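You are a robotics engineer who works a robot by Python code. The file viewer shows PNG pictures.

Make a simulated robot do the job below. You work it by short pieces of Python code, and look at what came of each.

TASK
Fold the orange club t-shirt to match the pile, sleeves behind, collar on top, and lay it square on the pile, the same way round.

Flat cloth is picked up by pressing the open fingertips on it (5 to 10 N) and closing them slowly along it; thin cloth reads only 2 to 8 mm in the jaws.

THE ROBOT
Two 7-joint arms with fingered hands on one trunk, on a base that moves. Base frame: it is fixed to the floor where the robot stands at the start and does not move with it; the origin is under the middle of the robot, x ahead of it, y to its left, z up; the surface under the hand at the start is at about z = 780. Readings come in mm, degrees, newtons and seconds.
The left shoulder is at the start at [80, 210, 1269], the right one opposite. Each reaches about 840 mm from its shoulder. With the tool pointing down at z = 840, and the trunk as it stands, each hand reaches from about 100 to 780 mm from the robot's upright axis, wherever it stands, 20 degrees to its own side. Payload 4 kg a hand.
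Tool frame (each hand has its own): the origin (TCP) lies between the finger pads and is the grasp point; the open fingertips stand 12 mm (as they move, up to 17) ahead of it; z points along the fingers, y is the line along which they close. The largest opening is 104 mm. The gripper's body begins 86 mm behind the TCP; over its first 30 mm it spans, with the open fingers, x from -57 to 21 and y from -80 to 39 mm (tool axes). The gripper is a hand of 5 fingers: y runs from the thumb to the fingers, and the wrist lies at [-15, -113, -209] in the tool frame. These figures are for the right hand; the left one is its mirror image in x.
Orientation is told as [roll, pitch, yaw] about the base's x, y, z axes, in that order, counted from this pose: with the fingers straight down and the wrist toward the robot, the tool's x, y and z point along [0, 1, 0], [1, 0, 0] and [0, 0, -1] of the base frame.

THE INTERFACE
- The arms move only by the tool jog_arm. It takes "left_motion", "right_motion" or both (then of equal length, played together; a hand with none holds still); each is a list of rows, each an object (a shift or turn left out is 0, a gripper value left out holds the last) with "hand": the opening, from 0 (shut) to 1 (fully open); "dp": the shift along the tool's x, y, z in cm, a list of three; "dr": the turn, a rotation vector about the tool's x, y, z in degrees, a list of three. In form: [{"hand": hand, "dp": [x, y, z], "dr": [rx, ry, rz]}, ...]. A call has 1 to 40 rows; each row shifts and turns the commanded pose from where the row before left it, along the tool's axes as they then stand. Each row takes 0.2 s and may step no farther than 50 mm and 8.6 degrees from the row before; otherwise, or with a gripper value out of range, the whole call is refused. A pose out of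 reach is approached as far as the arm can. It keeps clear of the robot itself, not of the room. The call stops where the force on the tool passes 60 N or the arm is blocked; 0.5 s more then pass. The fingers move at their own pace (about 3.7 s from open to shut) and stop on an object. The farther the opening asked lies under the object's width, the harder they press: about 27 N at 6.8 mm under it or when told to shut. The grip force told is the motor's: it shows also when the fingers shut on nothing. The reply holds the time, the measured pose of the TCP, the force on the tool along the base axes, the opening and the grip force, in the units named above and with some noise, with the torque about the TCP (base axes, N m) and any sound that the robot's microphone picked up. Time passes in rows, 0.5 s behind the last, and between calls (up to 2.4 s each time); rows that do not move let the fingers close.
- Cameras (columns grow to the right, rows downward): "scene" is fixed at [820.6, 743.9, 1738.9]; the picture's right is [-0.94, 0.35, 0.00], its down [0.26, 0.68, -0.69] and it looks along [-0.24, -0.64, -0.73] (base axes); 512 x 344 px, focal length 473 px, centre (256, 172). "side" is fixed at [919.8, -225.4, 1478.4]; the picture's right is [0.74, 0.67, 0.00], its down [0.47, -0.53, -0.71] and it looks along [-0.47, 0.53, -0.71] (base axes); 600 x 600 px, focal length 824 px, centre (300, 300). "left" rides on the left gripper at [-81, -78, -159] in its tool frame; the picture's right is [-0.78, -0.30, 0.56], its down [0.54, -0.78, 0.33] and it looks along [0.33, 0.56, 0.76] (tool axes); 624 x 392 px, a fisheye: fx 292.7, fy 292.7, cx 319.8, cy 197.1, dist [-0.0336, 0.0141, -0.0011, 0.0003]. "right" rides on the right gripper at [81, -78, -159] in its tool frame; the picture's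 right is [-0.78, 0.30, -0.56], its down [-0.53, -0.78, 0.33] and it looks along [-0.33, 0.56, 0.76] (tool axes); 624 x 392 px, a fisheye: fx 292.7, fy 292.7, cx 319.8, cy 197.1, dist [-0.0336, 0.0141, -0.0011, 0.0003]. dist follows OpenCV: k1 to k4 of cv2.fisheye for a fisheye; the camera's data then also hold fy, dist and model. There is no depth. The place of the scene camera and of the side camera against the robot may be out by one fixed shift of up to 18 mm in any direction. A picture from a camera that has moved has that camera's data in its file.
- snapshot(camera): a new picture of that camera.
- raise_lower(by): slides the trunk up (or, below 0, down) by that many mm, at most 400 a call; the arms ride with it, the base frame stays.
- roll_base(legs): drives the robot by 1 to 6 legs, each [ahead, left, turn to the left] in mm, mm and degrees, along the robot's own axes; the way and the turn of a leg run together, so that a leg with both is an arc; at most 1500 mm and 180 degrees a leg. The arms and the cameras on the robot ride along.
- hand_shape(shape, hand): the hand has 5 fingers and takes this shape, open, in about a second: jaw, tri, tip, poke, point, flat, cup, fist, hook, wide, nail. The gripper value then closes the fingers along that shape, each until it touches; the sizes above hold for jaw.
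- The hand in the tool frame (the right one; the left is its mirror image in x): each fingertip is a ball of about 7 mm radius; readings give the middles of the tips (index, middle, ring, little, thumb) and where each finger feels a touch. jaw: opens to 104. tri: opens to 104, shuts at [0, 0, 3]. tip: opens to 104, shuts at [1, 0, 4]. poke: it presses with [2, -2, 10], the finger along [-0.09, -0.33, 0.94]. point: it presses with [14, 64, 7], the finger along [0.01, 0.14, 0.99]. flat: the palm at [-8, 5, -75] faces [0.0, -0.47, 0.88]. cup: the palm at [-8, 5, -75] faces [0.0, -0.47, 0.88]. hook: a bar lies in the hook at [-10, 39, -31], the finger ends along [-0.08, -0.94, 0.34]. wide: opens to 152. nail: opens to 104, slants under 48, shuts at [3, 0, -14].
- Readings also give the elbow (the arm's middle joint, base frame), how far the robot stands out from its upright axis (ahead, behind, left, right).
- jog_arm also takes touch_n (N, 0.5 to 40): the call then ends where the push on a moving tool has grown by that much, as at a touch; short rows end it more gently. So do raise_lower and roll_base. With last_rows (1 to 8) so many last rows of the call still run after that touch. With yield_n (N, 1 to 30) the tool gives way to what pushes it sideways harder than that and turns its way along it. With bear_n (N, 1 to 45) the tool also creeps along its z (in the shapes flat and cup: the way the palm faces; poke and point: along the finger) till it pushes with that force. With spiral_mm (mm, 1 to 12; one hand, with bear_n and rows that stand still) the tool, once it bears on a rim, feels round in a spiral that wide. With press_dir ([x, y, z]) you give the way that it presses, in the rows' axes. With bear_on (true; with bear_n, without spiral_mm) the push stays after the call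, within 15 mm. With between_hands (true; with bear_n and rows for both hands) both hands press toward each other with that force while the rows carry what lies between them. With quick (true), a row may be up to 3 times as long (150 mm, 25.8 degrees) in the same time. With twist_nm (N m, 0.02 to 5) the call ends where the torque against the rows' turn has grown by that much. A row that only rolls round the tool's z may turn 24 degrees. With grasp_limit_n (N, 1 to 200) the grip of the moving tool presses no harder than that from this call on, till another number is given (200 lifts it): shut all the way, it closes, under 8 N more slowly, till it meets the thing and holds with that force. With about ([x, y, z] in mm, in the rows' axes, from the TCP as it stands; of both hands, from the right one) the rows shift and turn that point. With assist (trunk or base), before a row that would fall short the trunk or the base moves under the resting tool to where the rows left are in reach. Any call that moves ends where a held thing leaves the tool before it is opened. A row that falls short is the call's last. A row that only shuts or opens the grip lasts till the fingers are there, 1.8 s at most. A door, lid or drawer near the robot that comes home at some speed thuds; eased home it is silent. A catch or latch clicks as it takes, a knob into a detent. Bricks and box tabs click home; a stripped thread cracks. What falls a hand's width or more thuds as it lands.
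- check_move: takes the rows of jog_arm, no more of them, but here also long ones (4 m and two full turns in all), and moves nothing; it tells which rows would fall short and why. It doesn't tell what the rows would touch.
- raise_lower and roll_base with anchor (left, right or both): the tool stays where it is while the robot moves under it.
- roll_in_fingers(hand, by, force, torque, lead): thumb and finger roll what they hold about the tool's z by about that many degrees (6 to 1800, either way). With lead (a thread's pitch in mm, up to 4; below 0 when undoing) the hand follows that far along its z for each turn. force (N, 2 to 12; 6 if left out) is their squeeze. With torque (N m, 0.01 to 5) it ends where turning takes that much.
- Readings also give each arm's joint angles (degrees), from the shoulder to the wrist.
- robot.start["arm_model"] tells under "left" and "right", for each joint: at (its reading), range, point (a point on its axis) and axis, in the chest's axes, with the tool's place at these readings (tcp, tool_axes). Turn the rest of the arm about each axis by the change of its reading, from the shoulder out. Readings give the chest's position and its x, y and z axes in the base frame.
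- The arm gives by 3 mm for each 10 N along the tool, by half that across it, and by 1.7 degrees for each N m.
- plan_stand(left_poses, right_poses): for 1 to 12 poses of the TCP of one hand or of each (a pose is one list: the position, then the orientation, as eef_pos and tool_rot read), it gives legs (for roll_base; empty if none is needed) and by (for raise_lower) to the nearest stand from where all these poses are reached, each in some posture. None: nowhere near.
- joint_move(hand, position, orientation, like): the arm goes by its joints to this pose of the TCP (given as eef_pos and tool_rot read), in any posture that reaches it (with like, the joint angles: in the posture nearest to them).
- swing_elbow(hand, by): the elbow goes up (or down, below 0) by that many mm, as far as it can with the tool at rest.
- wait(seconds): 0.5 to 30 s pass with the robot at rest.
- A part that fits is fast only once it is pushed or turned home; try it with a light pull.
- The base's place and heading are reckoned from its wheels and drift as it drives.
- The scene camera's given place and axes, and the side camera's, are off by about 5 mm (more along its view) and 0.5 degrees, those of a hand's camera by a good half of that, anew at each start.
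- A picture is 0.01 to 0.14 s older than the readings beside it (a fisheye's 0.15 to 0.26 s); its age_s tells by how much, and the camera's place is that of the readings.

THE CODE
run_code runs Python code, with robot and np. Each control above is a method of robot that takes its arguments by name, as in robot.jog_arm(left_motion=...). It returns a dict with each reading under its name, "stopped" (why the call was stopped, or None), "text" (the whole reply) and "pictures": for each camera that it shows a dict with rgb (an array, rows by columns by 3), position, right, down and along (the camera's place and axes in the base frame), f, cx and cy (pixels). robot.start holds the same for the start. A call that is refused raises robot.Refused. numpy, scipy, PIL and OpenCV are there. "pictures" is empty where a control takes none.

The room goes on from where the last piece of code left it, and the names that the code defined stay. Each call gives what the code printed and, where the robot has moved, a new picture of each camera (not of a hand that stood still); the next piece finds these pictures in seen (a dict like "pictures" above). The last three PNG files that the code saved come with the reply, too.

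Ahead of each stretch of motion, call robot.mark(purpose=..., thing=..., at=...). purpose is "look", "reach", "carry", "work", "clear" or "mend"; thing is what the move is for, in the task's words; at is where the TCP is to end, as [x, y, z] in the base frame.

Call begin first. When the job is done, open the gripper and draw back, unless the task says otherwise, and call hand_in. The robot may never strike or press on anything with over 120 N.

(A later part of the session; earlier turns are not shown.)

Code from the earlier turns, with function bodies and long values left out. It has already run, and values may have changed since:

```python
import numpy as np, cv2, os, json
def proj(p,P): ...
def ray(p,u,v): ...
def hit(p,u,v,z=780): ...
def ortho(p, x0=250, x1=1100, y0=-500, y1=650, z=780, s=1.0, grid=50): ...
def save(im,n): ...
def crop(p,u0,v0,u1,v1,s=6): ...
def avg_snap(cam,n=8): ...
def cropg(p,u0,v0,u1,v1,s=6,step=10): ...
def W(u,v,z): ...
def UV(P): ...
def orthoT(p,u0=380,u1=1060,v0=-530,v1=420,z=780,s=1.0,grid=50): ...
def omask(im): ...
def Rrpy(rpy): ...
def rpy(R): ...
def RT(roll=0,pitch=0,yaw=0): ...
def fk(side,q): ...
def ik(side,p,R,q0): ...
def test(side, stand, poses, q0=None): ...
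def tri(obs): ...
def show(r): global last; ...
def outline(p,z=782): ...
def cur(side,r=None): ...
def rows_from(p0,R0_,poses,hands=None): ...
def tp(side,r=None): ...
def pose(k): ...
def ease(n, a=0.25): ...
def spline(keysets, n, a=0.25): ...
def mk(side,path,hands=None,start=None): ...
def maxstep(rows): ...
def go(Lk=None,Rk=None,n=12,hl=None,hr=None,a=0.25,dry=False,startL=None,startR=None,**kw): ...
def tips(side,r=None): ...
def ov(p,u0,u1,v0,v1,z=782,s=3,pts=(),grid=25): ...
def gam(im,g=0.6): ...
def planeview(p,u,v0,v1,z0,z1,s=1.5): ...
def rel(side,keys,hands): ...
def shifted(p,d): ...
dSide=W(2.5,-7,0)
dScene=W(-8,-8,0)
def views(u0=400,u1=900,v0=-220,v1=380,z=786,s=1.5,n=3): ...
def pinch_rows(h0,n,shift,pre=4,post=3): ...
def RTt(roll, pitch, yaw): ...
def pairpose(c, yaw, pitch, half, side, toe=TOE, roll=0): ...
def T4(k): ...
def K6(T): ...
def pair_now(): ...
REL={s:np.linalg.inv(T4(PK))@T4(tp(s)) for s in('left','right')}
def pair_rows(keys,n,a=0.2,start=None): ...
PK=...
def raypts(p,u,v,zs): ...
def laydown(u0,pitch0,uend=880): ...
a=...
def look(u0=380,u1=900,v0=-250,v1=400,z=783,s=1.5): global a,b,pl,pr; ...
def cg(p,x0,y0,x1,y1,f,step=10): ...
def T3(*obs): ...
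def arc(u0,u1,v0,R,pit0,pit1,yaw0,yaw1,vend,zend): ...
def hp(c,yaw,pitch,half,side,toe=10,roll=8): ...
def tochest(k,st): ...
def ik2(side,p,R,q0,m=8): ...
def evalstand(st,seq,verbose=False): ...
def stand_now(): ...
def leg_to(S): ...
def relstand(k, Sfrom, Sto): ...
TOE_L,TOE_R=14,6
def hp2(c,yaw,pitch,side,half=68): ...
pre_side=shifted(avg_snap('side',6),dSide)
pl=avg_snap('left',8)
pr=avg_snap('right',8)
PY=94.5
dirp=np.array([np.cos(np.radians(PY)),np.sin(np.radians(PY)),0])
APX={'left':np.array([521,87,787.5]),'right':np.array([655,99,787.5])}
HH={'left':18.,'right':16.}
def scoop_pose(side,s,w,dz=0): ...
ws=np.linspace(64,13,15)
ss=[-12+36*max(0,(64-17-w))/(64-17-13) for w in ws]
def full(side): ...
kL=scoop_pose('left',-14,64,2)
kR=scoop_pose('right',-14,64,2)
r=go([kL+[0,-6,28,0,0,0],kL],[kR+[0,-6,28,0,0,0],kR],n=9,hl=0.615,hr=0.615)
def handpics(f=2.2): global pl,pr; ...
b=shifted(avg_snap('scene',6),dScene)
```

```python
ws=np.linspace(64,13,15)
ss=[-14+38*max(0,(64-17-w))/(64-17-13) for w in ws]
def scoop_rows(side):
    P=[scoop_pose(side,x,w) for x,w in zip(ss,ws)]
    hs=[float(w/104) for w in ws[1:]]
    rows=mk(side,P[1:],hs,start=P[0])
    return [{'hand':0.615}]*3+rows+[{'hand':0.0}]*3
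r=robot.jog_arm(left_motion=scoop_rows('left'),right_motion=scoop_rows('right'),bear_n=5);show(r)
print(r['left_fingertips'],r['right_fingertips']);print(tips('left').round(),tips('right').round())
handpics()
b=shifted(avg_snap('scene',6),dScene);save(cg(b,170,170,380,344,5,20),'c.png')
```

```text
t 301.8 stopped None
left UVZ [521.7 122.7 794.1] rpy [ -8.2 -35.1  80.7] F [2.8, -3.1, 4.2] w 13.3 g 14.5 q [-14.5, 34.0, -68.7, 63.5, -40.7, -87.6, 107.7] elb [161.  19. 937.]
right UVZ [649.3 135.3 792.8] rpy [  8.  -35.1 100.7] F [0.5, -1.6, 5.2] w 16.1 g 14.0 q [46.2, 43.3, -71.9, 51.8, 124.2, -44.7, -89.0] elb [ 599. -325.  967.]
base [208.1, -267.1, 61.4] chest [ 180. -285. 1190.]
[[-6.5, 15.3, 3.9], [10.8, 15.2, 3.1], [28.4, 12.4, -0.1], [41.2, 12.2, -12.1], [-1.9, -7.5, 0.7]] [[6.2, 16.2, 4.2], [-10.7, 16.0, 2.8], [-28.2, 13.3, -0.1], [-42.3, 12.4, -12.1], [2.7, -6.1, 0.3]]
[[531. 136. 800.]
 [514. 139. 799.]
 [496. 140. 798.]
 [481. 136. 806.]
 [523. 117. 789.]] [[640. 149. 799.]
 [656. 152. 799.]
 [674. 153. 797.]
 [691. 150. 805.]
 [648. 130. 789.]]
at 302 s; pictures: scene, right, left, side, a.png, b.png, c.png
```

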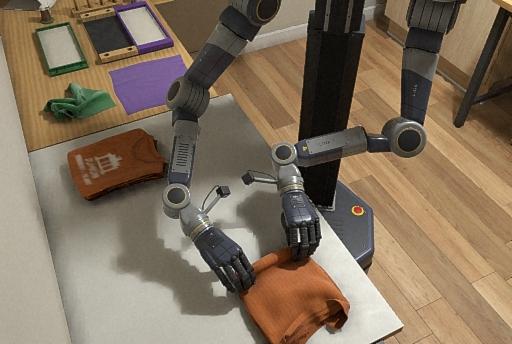

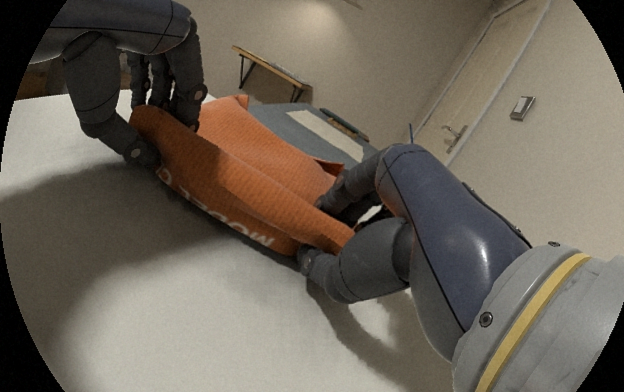

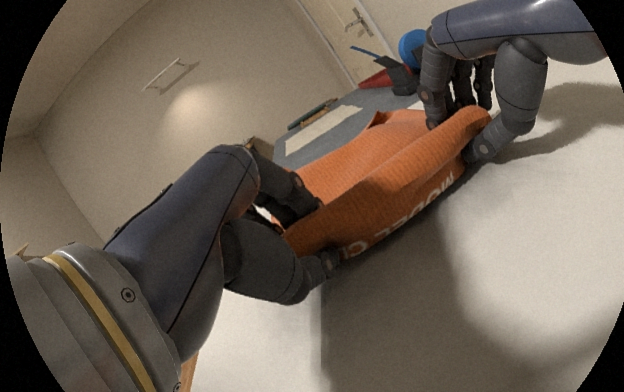

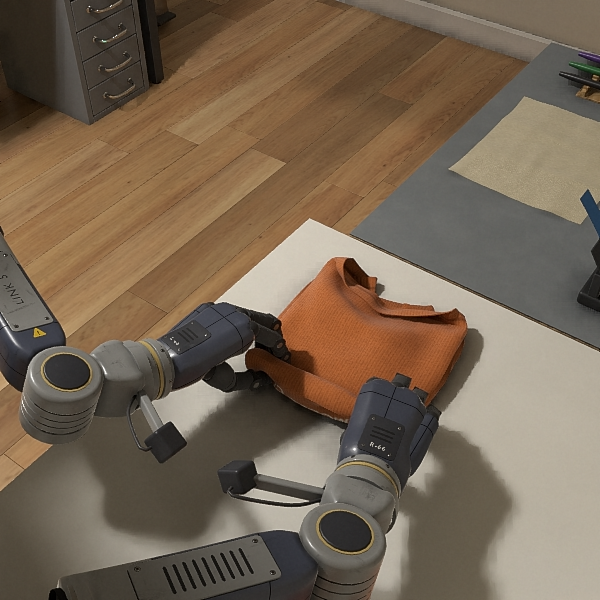

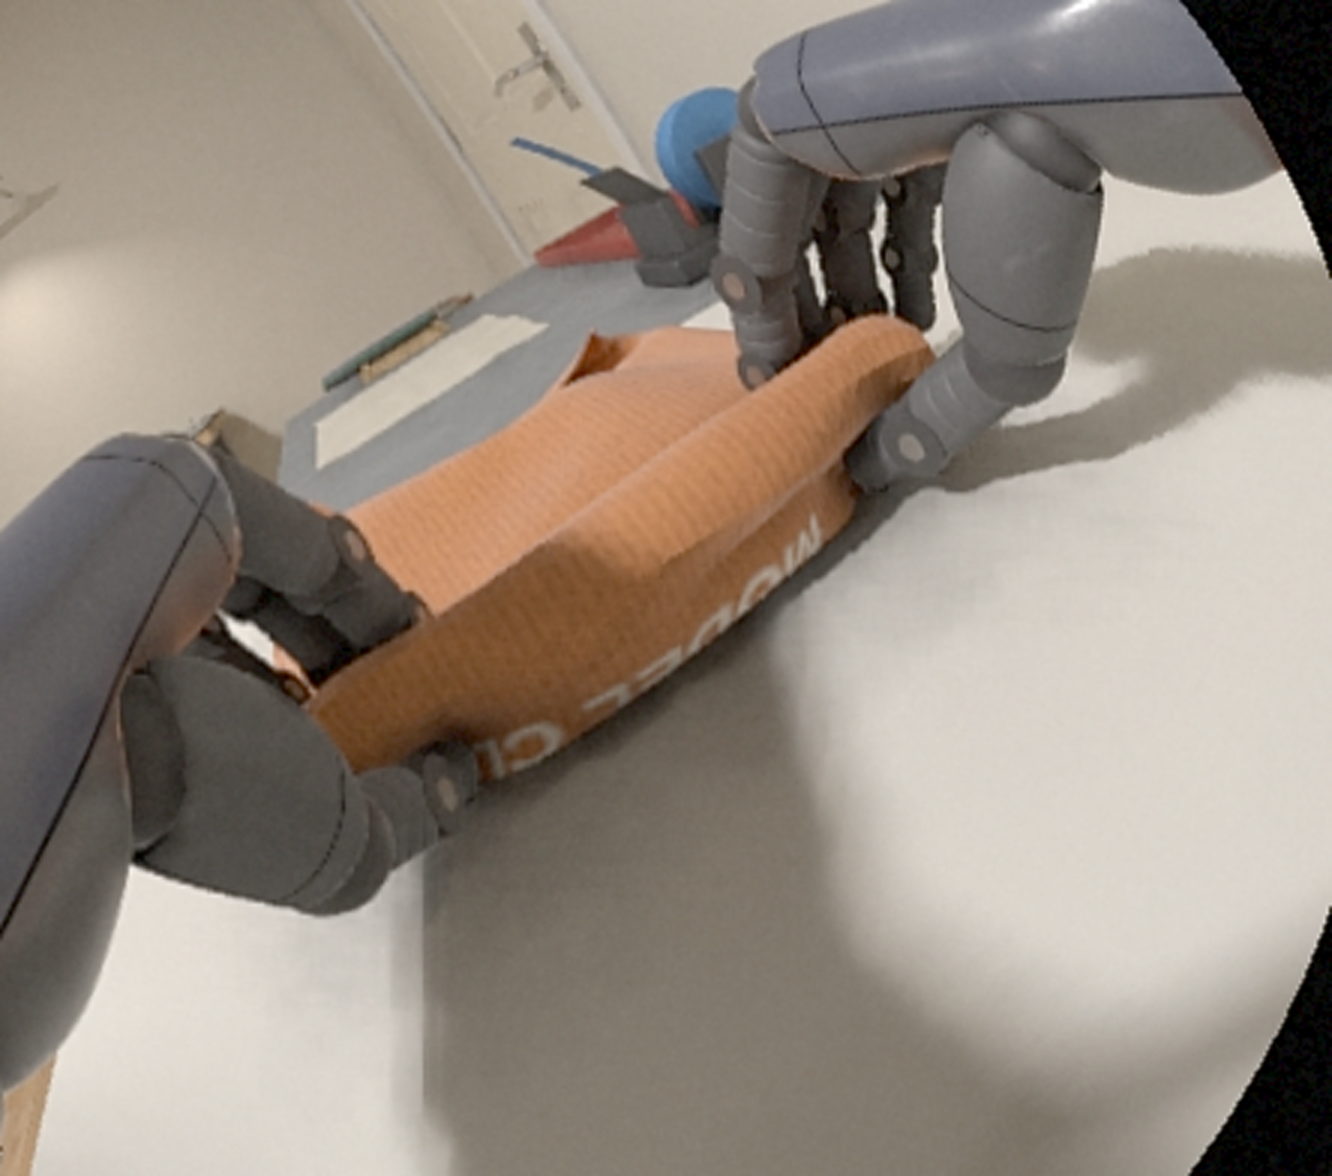

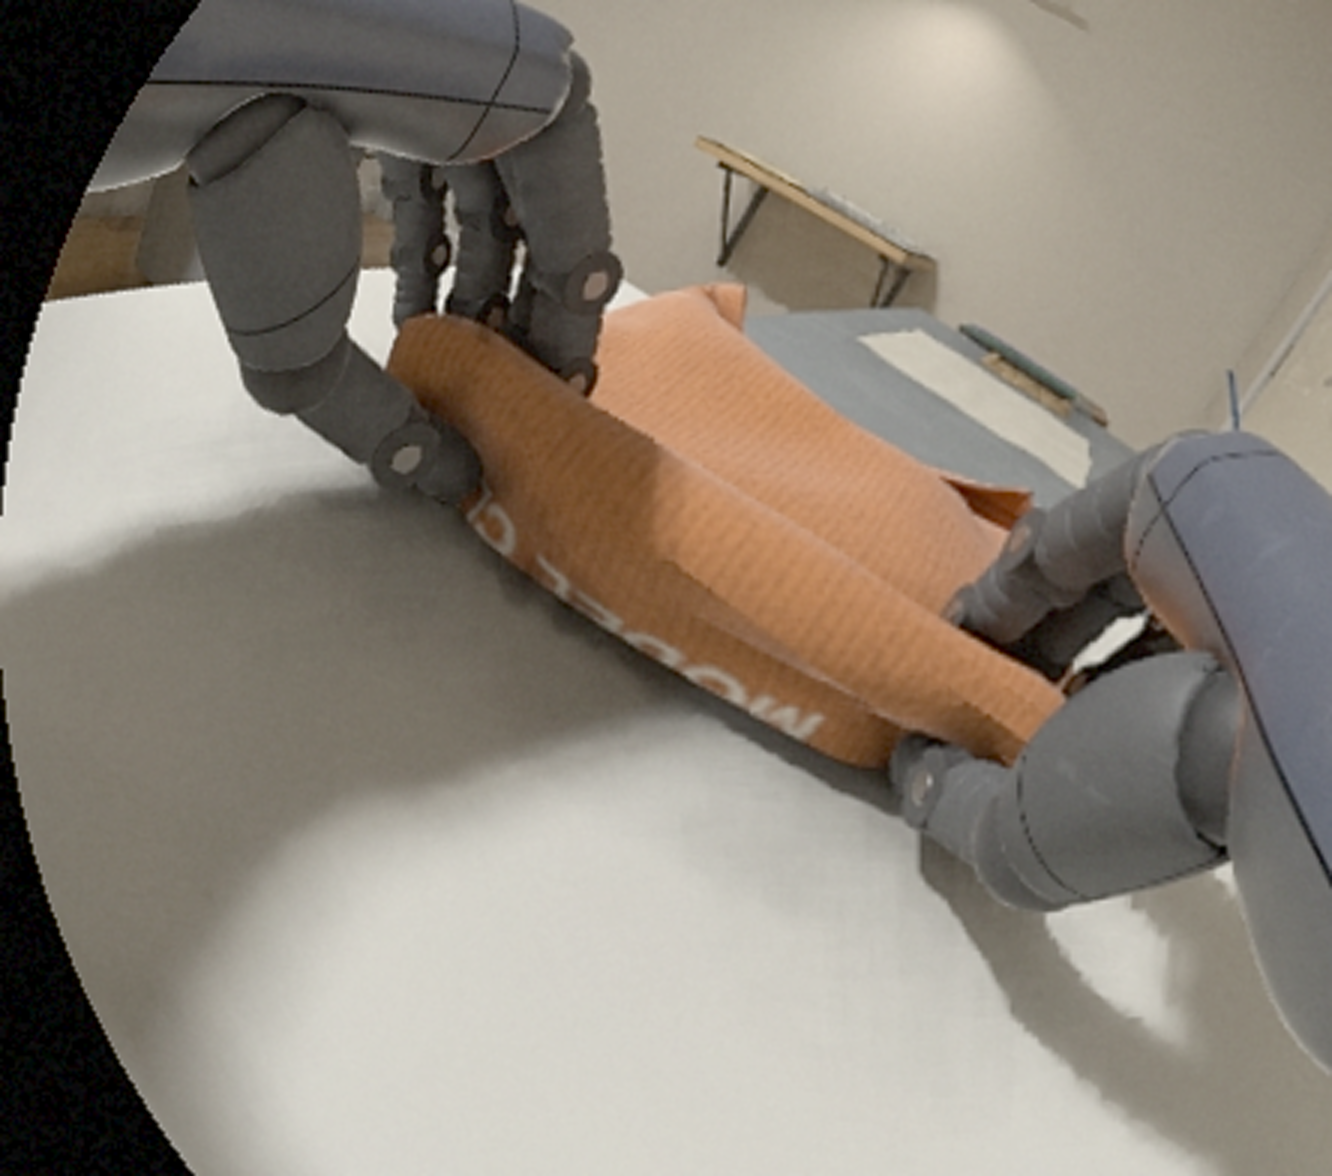

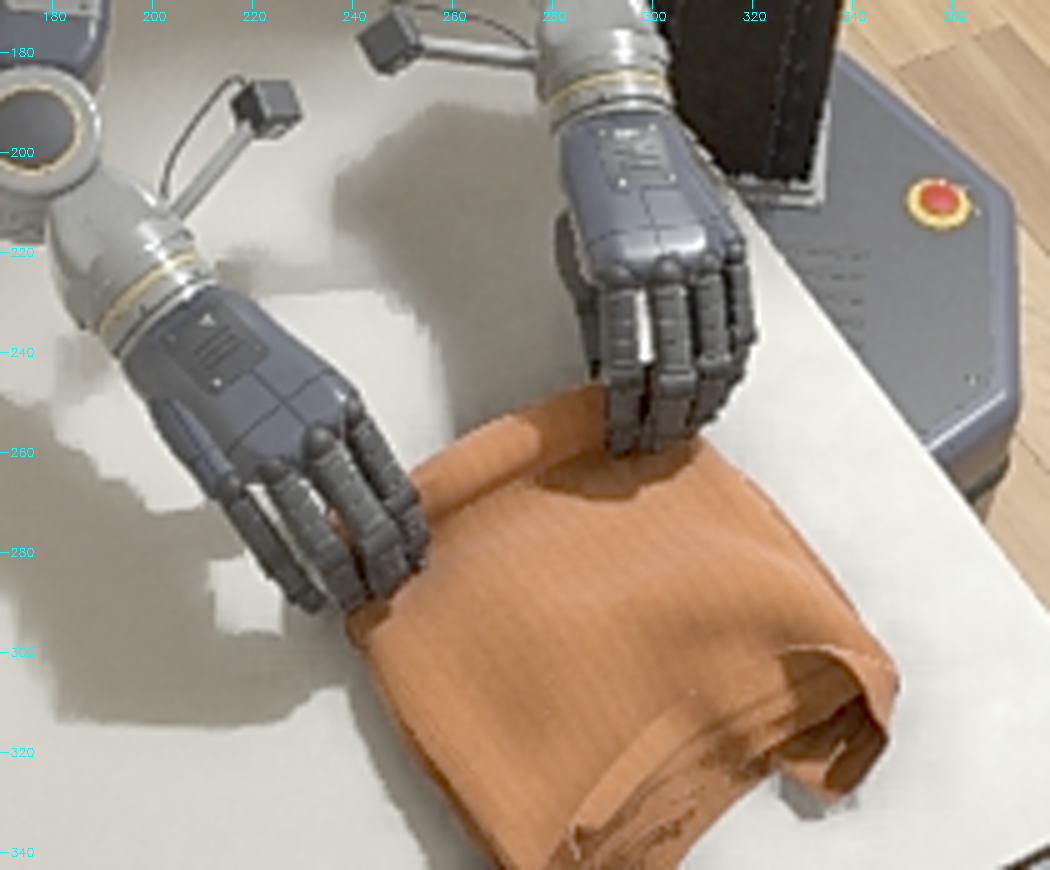

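```python
robot.mark(purpose='carry',thing='orange club t-shirt',at=list(W(915,-281,845)))
l0,r0_=tp('left'),tp('right')
r=go([l0+[-1.5,4,72,0,8,0]],[r0_+[1,4,73,0,8,0]],n=8)
print(r['left_fingertips'],r['right_fingertips'])
handpics()
b=shifted(avg_snap('scene',6),dScene);a=shifted(avg_snap('side',6),dSide)
save(np.hstack([cg(b,190,164,380,344,4,20),cg(a,220,220,490,460,3,20)]),'c.png')
```

```text
left max step (np.float64(10.9), np.float64(1.2))
right max step (np.float64(11.1), np.float64(1.2))
every row is in reach
t 303.8 stopped None
left UVZ [520.4 126.7 865.3] rpy [ -7.9 -27.1  80.4] F [2.3, -0.8, 0.0] w 12.0 g 6.5 q [-10.6, 37.3, -62.6, 78.7, -32.0, -92.7, 91.7] elb [161.  35. 945.]
right UVZ [650.1 140.  863.6] rpy [  7.8 -26.9 100.6] F [-0.9, -0.7, -0.2] w 12.7 g 6.3 q [49.7, 56.9, -82.5, 65.9, 114.0, -38.8, -60.2] elb [ 647. -333. 1024.]
base [208.1, -267.1, 61.4] chest [ 181. -284. 1190.]
[[-5.9, 14.3, 4.1], [10.3, 14.4, 4.3], [27.3, 10.5, 0.0], [41.9, 11.1, -11.9], [0.0, -8.1, 2.3]] [[5.3, 14.0, 4.3], [-10.7, 15.7, 4.0], [-27.9, 10.2, 1.0], [-42.8, 11.6, -12.0], [2.0, -9.5, 1.2]]
at 304 s; pictures: scene, right, left, side, a.png, b.png, c.png
```

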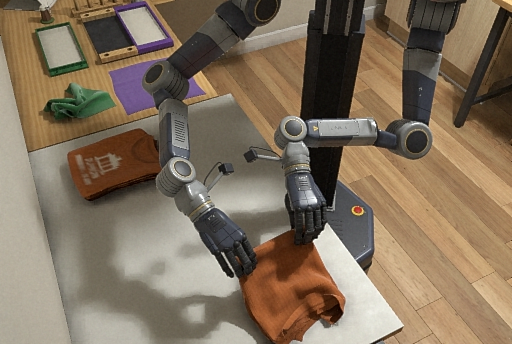

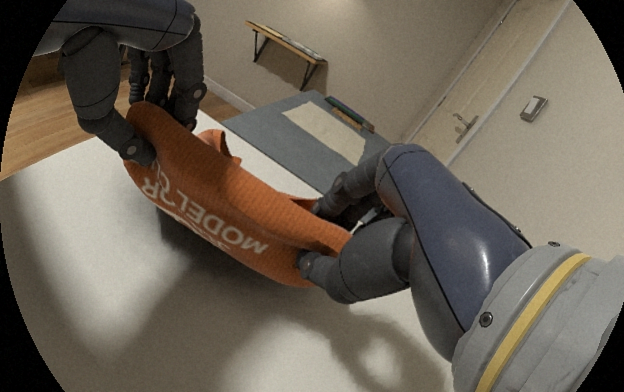

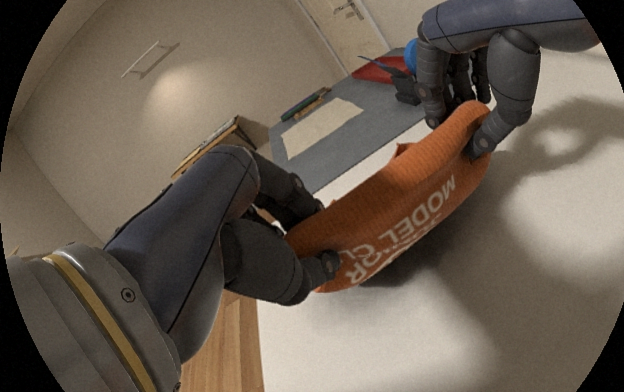

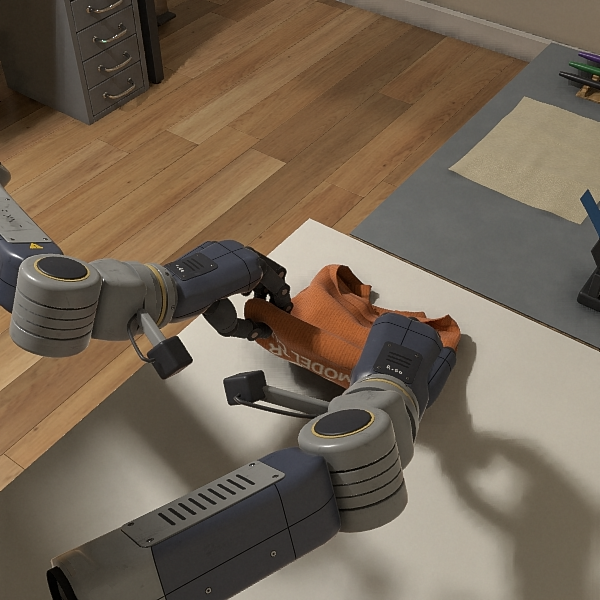

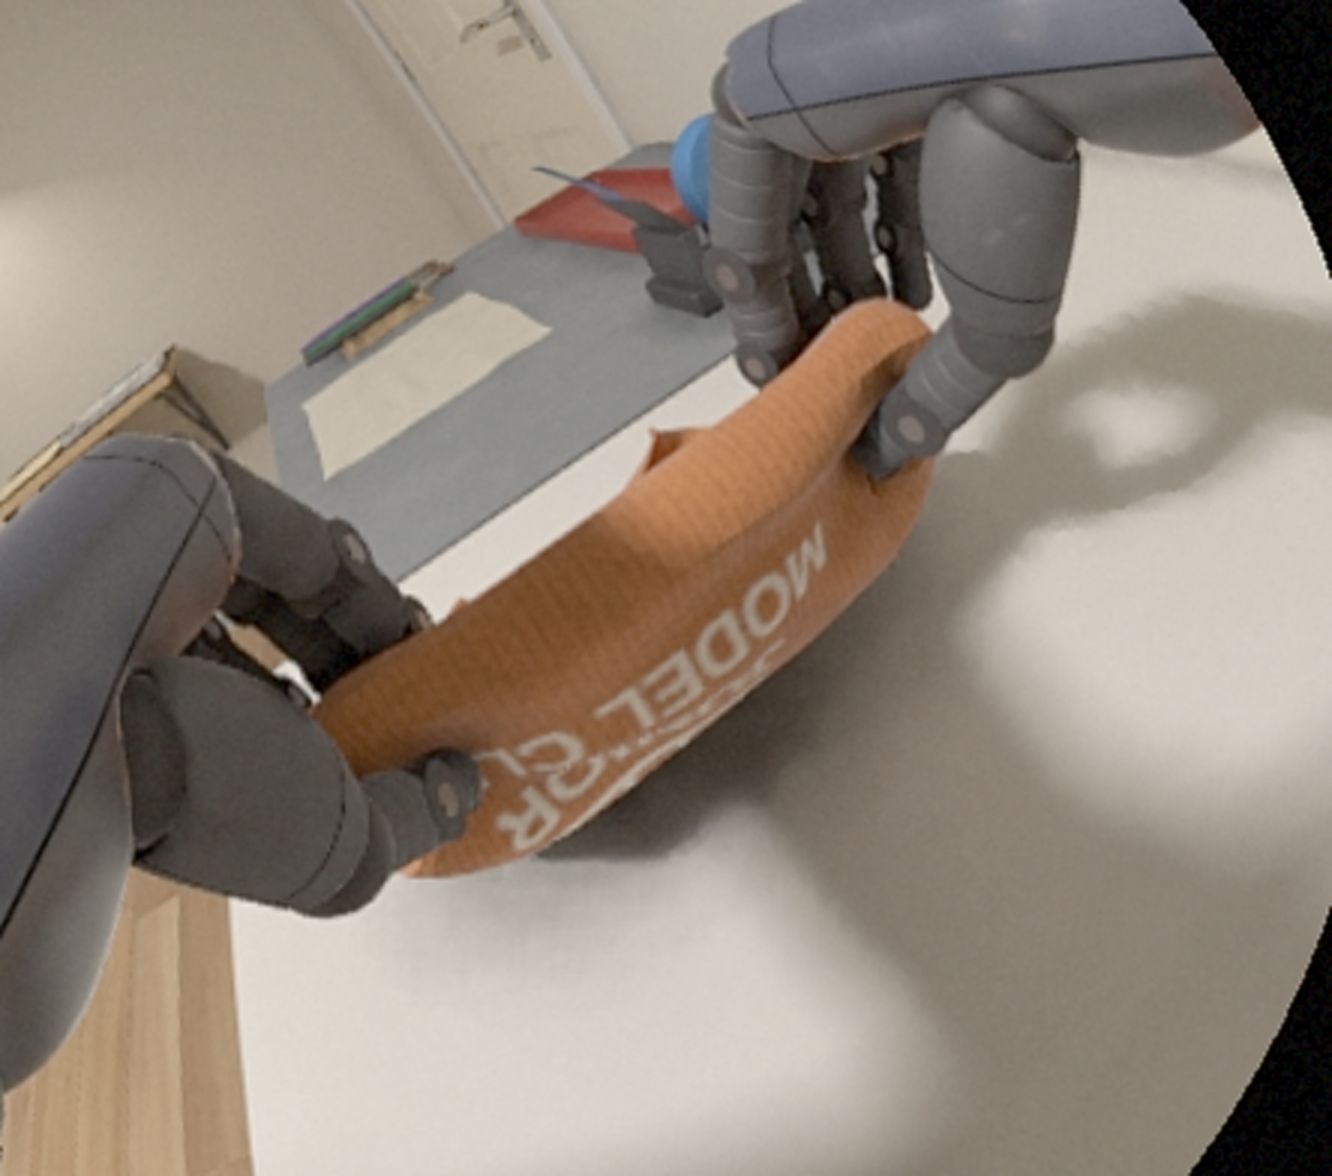

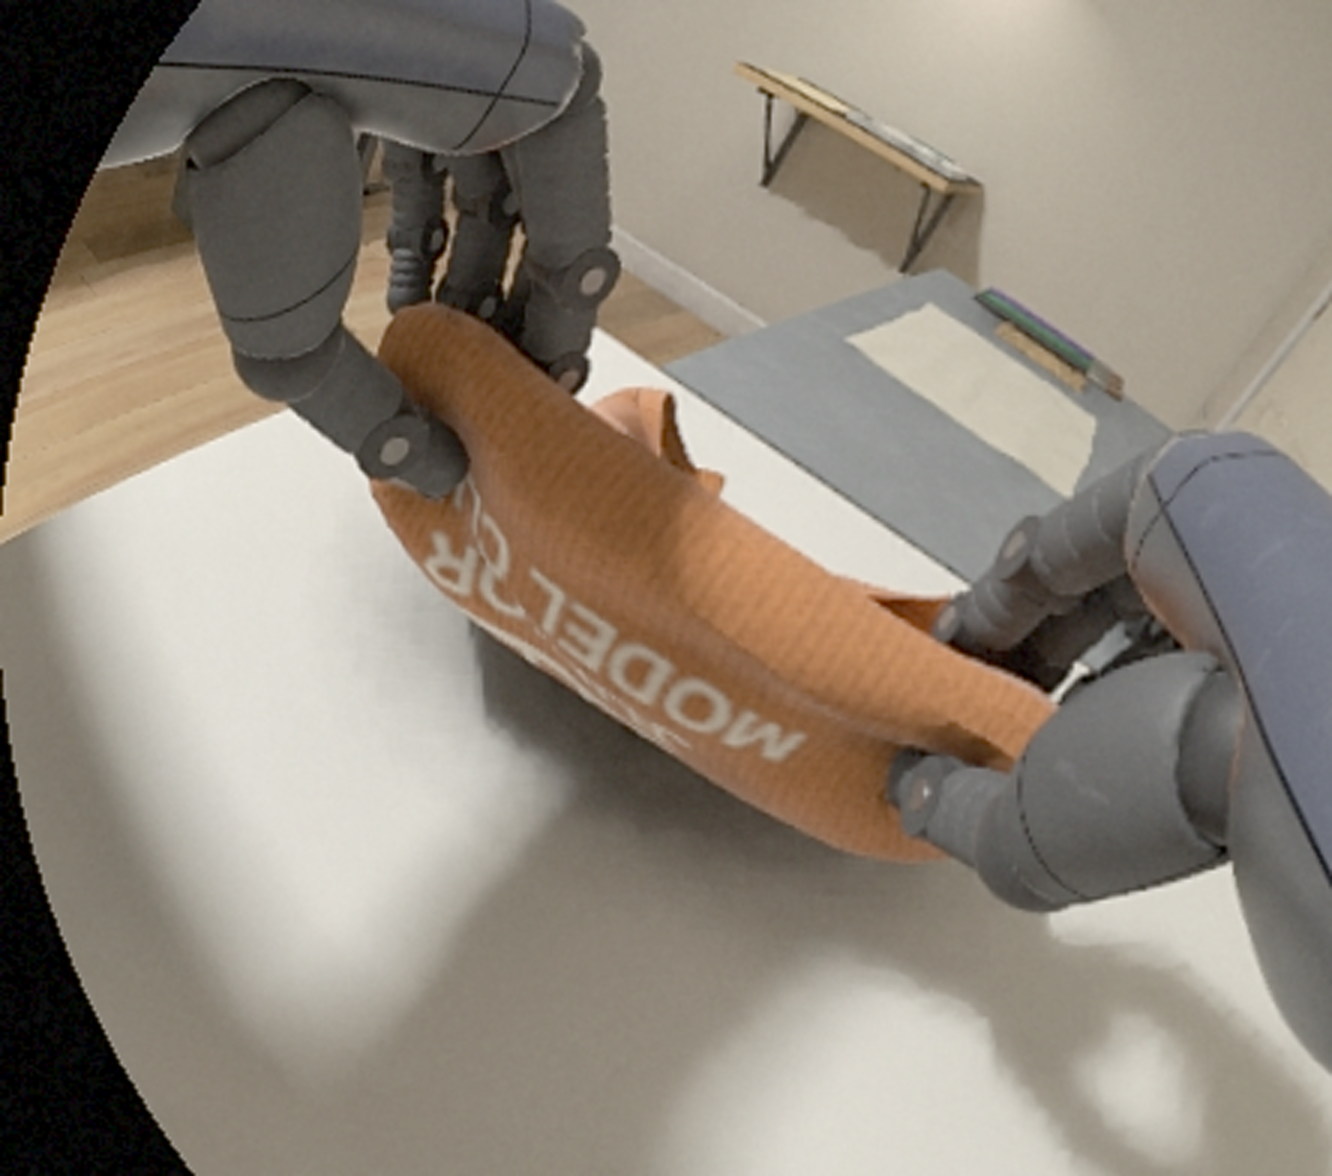

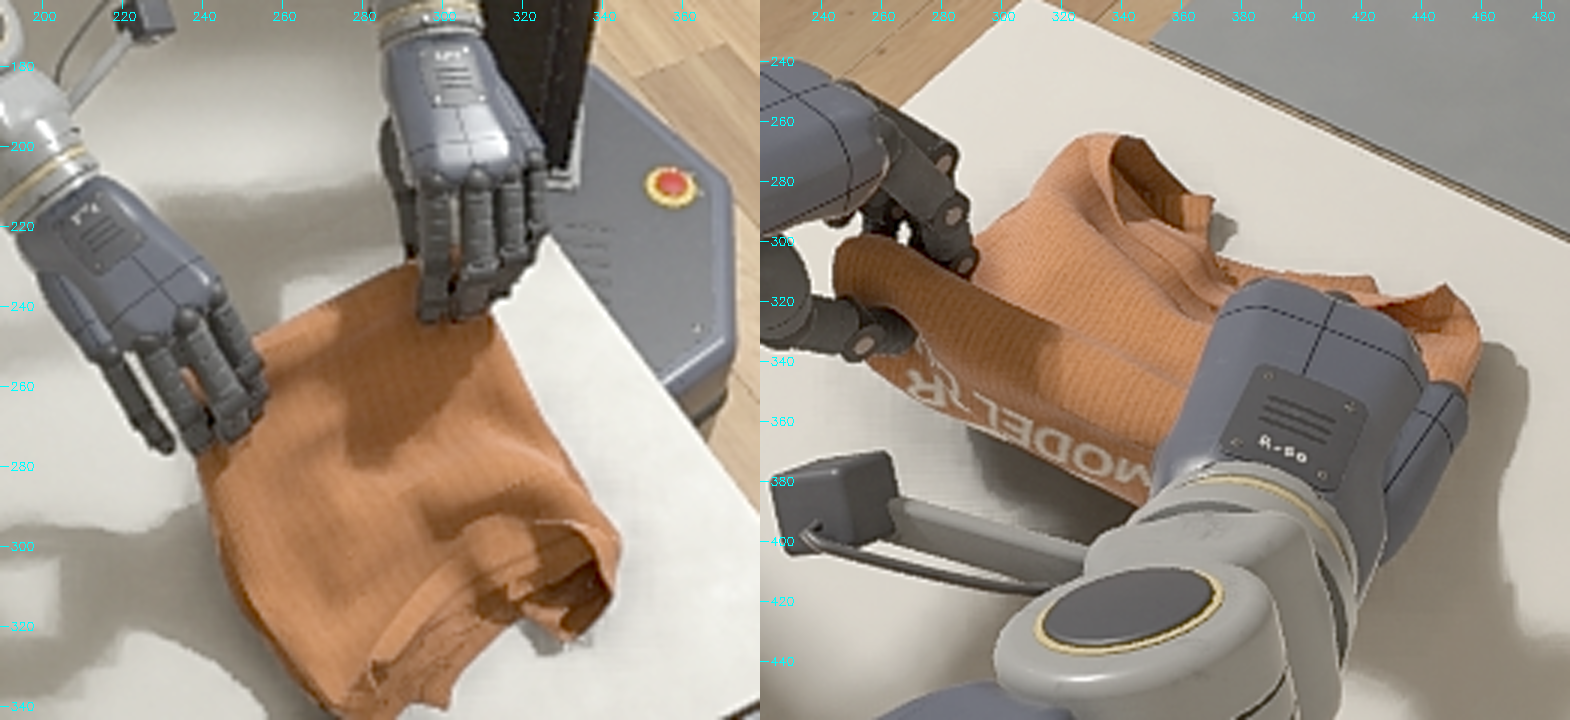

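```python
def set_pair():
    global PK,REL
    c,yaw,dist=pair_now();yaw=(yaw+180)%360-180
    PK=np.r_[c,0,0,yaw];REL={s:np.linalg.inv(T4(PK))@T4(tp(s)) for s in('left','right')}
    print('pair',PK.round(1),dist)
set_pair()
keys=[(584,132,960,0,3,95),(560,126,1032,0,7,87),(480,105,1052,0,10,67)]
args,path=pair_rows(keys,20)
c=robot.check_move(**args)['text'];print(c)
if 'every row is in reach' in c:
    r=robot.jog_arm(**args);show(r)
    print(r['left_fingertips'],r['right_fingertips'])
    handpics()
    b=shifted(avg_snap('scene',6),dScene);a=shifted(avg_snap('side',6),dSide)
    save(np.hstack([cg(b,220,120,420,344,4,20),cg(a,60,160,380,459,3,20)[:896]]),'c.png')
```

```text
pair [585.3 133.3 864.4   0.    0.   95.9] 130.45206016004494
left (np.float64(17.4), np.float64(3.9))
right (np.float64(19.4), np.float64(3.9))
every row is in reach
left fingertips at the last pose, as now bent (base frame): [[417.0, 182.0, 1054.0], [403.0, 192.0, 1051.0], [386.0, 197.0, 1050.0], [371.0, 204.0, 1059.0], [401.0, 166.0, 1048.0]]
right fingertips at the last pose, as now bent (base frame): [[527.0, 149.0, 1052.0], [543.0, 147.0, 1051.0], [559.0, 138.0, 1050.0], [574.0, 133.0, 1060.0], [526.0, 126.0, 1047.0]]
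t 309.7 stopped None
left UVZ [ 419.5  131.  1052.3] rpy [-11.2 -17.2  52.8] F [4.4, -1.3, 0.3] w 11.7 g 6.6 q [12.4, 44.5, -44.0, 121.8, 10.0, -101.2, 43.8] elb [113.  90. 965.]
right UVZ [ 540.1   79.6 1051.2] rpy [  8.9 -17.   71.4] F [0.5, 1.0, 0.3] w 10.8 g 6.2 q [44.0, 61.3, -62.9, 117.6, 43.1, -78.2, 40.0] elb [ 654. -305. 1037.]
base [208.1, -267.1, 61.4] chest [ 181. -284. 1189.]
[[-5.9, 14.3, 4.1], [10.9, 14.4, 3.4], [28.5, 9.6, 2.0], [41.9, 11.1, -11.9], [-2.0, -9.2, 2.5]] [[5.9, 13.2, 4.0], [-11.0, 14.6, 4.1], [-27.1, 8.5, 0.5], [-42.4, 10.3, -12.3], [0.0, -9.2, 2.0]]
at 310 s; pictures: scene, right, left, side, a.png, b.png, c.png
```

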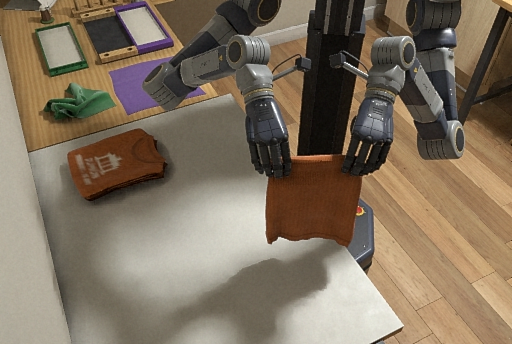

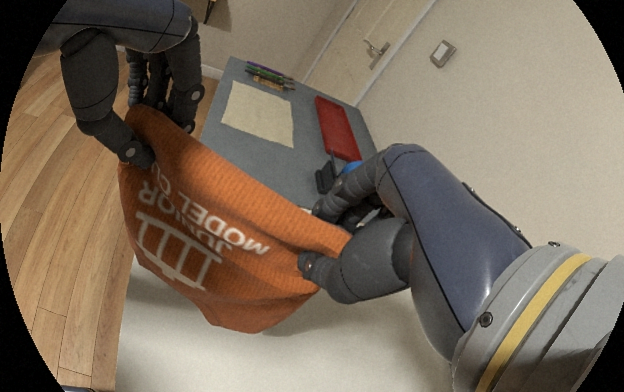

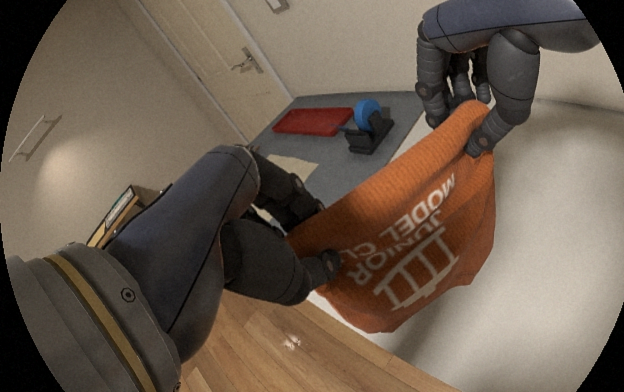

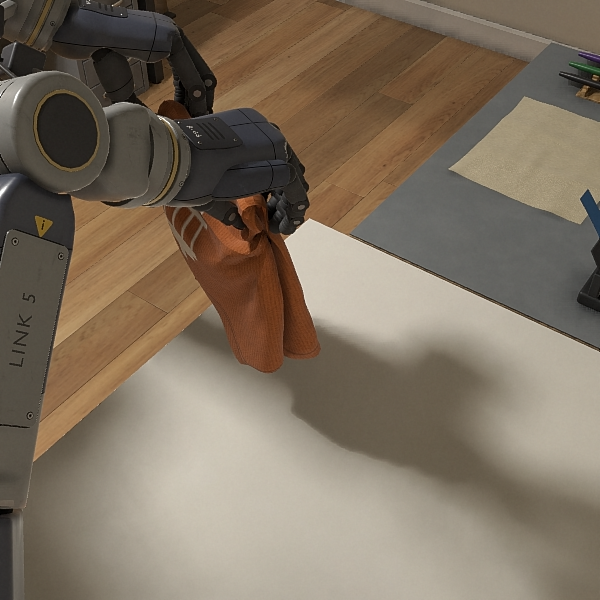

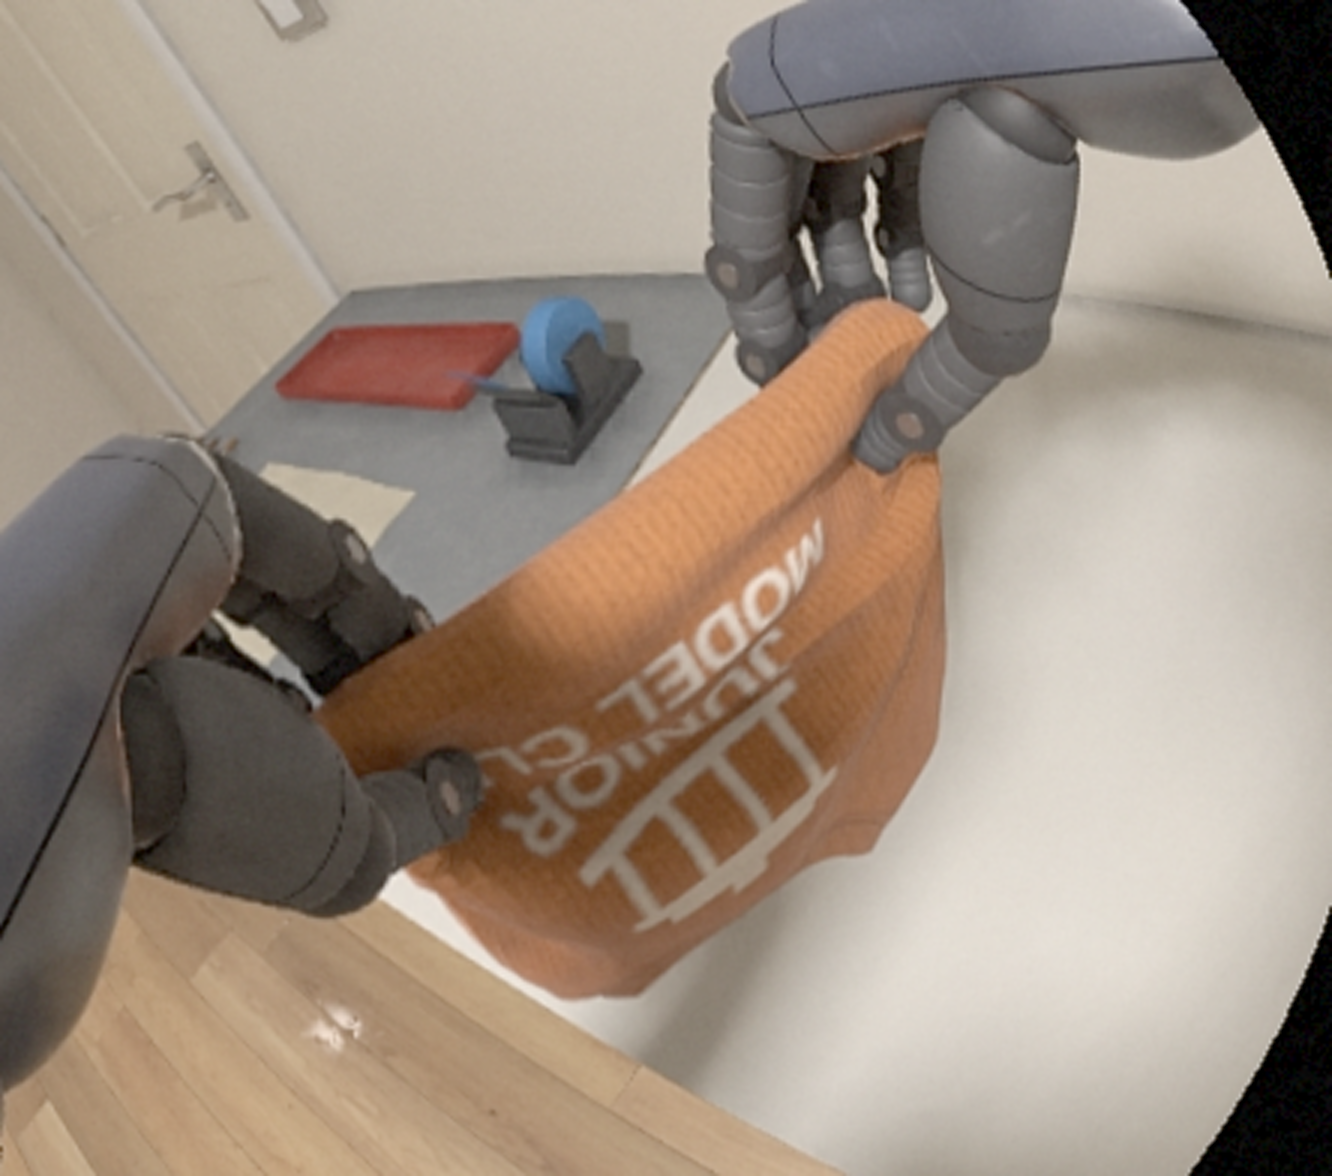

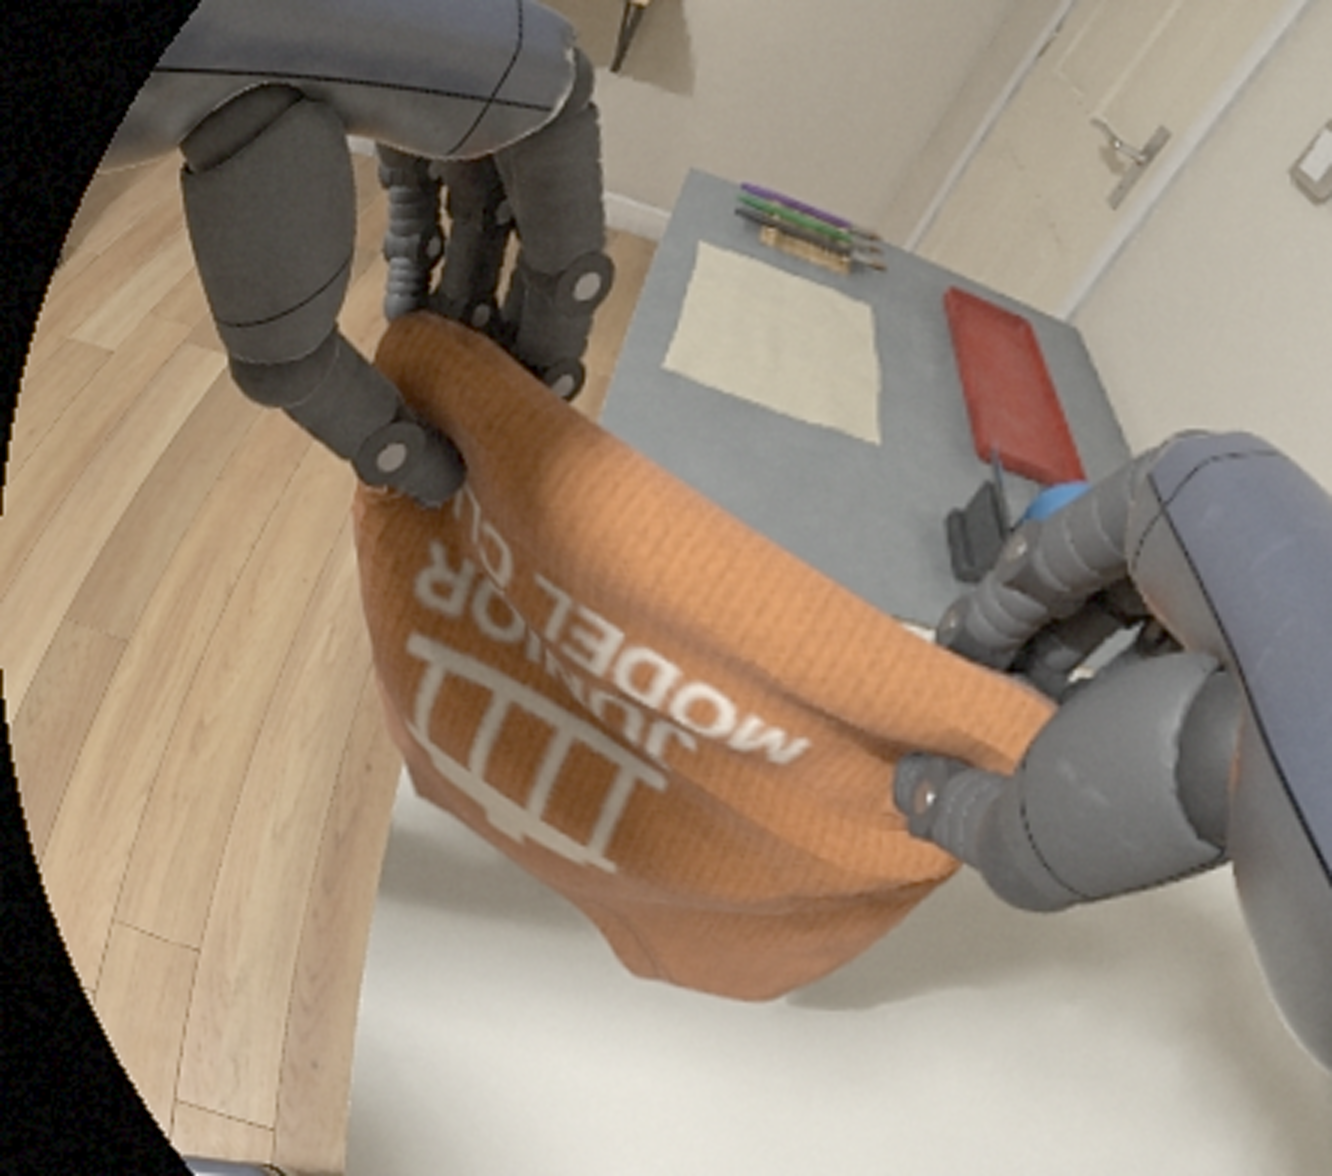

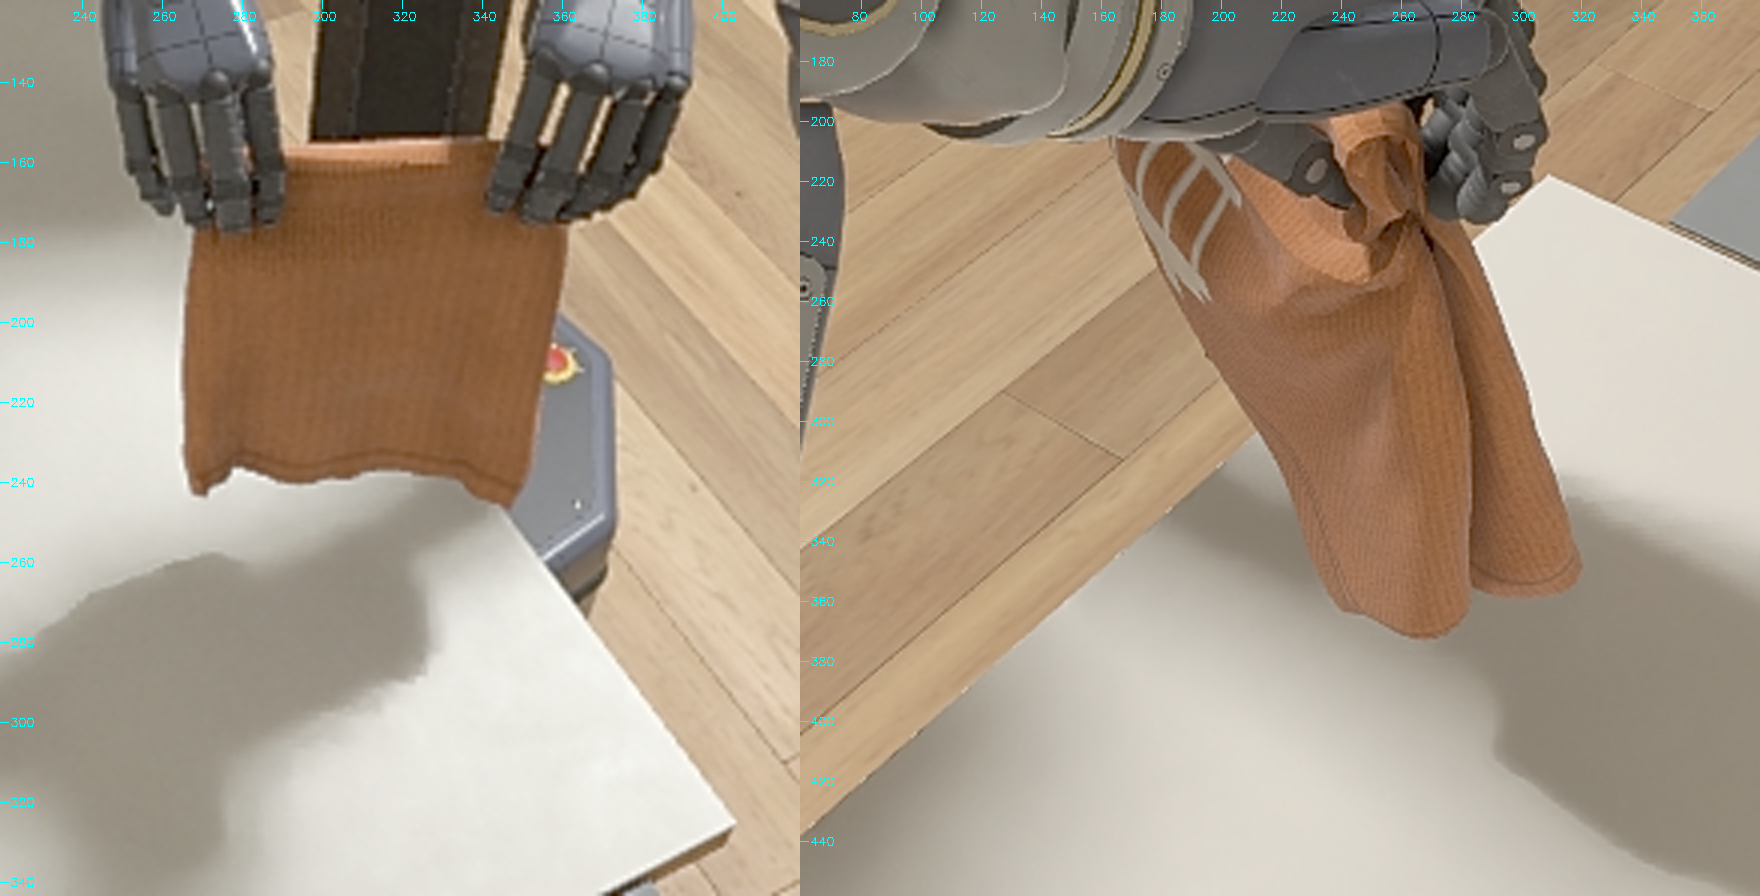

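```python
T3((a,(318,351)),(b,(269,243)))
T3((pl,(180+875/3,852/3)),(pr,(635/3,977/3)),(a,(240,363)))  # right collar tip
T3((pl,(180+638/3,996/3)),(pr,(418/3,795/3)))  # left collar tip
T3((pr,(765/3,1000/3)),(a,(268,372)))
print(pair_now())
S2=np.array([178,-340,0.])
print(leg_to(S2),relstand(np.r_[pair_now()[0],0,0,67],stand_now(),S2))
```

```text
[590.9 119.6 870.6] [array([-0.8, -0.6]), array([-0.4,  0.3])]
[517.9  85.8 834.1] [array([-0.8,  1.3]), array([1.8, 0.5]), array([-0.4, -0.4])]
[415.4 135.7 861.9] [array([0.4, 0.5]), array([ 0.3, -0.6])]
[563.7  75.1 861.3] [array([ 0.1, -0.1]), array([-0.2,  0.1])]
(array([ 479.81431934,  105.28639019, 1051.75      ]), np.float64(66.93623950103716), np.float64(131.1449198406099))
[-27.05178824009542, -47.972645818642505, -55.5] [ 671.4325716  -365.22582573 1051.75          0.            0.
   11.5       ]
at 310 s; pictures: none, as the robot has not moved
```

```python
r=robot.roll_base(legs=[leg_to(S2)]);show(r);print(stand_now(),pair_now())
print(r['left_fingertips'],r['right_fingertips'])
pl=avg_snap('left',4);pr=avg_snap('right',4);b=shifted(avg_snap('scene',8),dScene)
save(cv2.resize(gam(pl['rgb']),None,fx=2.3,fy=2.3,interpolation=cv2.INTER_CUBIC),'a.png')
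save(cv2.resize(gam(pr['rgb']),None,fx=2.3,fy=2.3,interpolation=cv2.INTER_CUBIC),'b.png')
save(cg(b,50,0,270,220,5,20),'c.png')
```

```text
t 313.5 stopped None
left UVZ [ 657.5 -305.2 1051.8] rpy [-11.  -17.6  -3.3] F [0.5, -3.4, -1.1] w 11.7 g 6.4 q [12.6, 44.3, -44.4, 121.9, 9.4, -100.9, 43.6] elb [451. -75. 964.]
right UVZ [ 681.7 -434.9 1051.3] rpy [  8.8 -17.   15.4] F [1.4, -0.6, 0.2] w 9.7 g 6.6 q [44.1, 61.3, -62.8, 117.5, 43.3, -78.2, 39.9] elb [ 426. -744. 1037.]
base [210.4, -321.5, 5.2] chest [ 180. -339. 1189.]
[ 176.23767214 -341.42450544   -0.7       ] (array([ 669.6095869 , -370.04104317, 1051.55      ]), np.float64(10.57042843960862), np.float64(131.91383551394446))
[[-5.9, 14.3, 4.1], [10.9, 14.4, 3.4], [28.5, 9.6, 2.0], [41.9, 11.1, -11.9], [-1.1, -8.0, 2.8]] [[5.9, 13.2, 4.0], [-11.0, 14.6, 4.1], [-27.1, 8.5, 0.5], [-42.4, 10.3, -12.3], [0.0, -9.2, 2.0]]
at 314 s; pictures: scene, right, left, side, a.png, b.png, c.png
```

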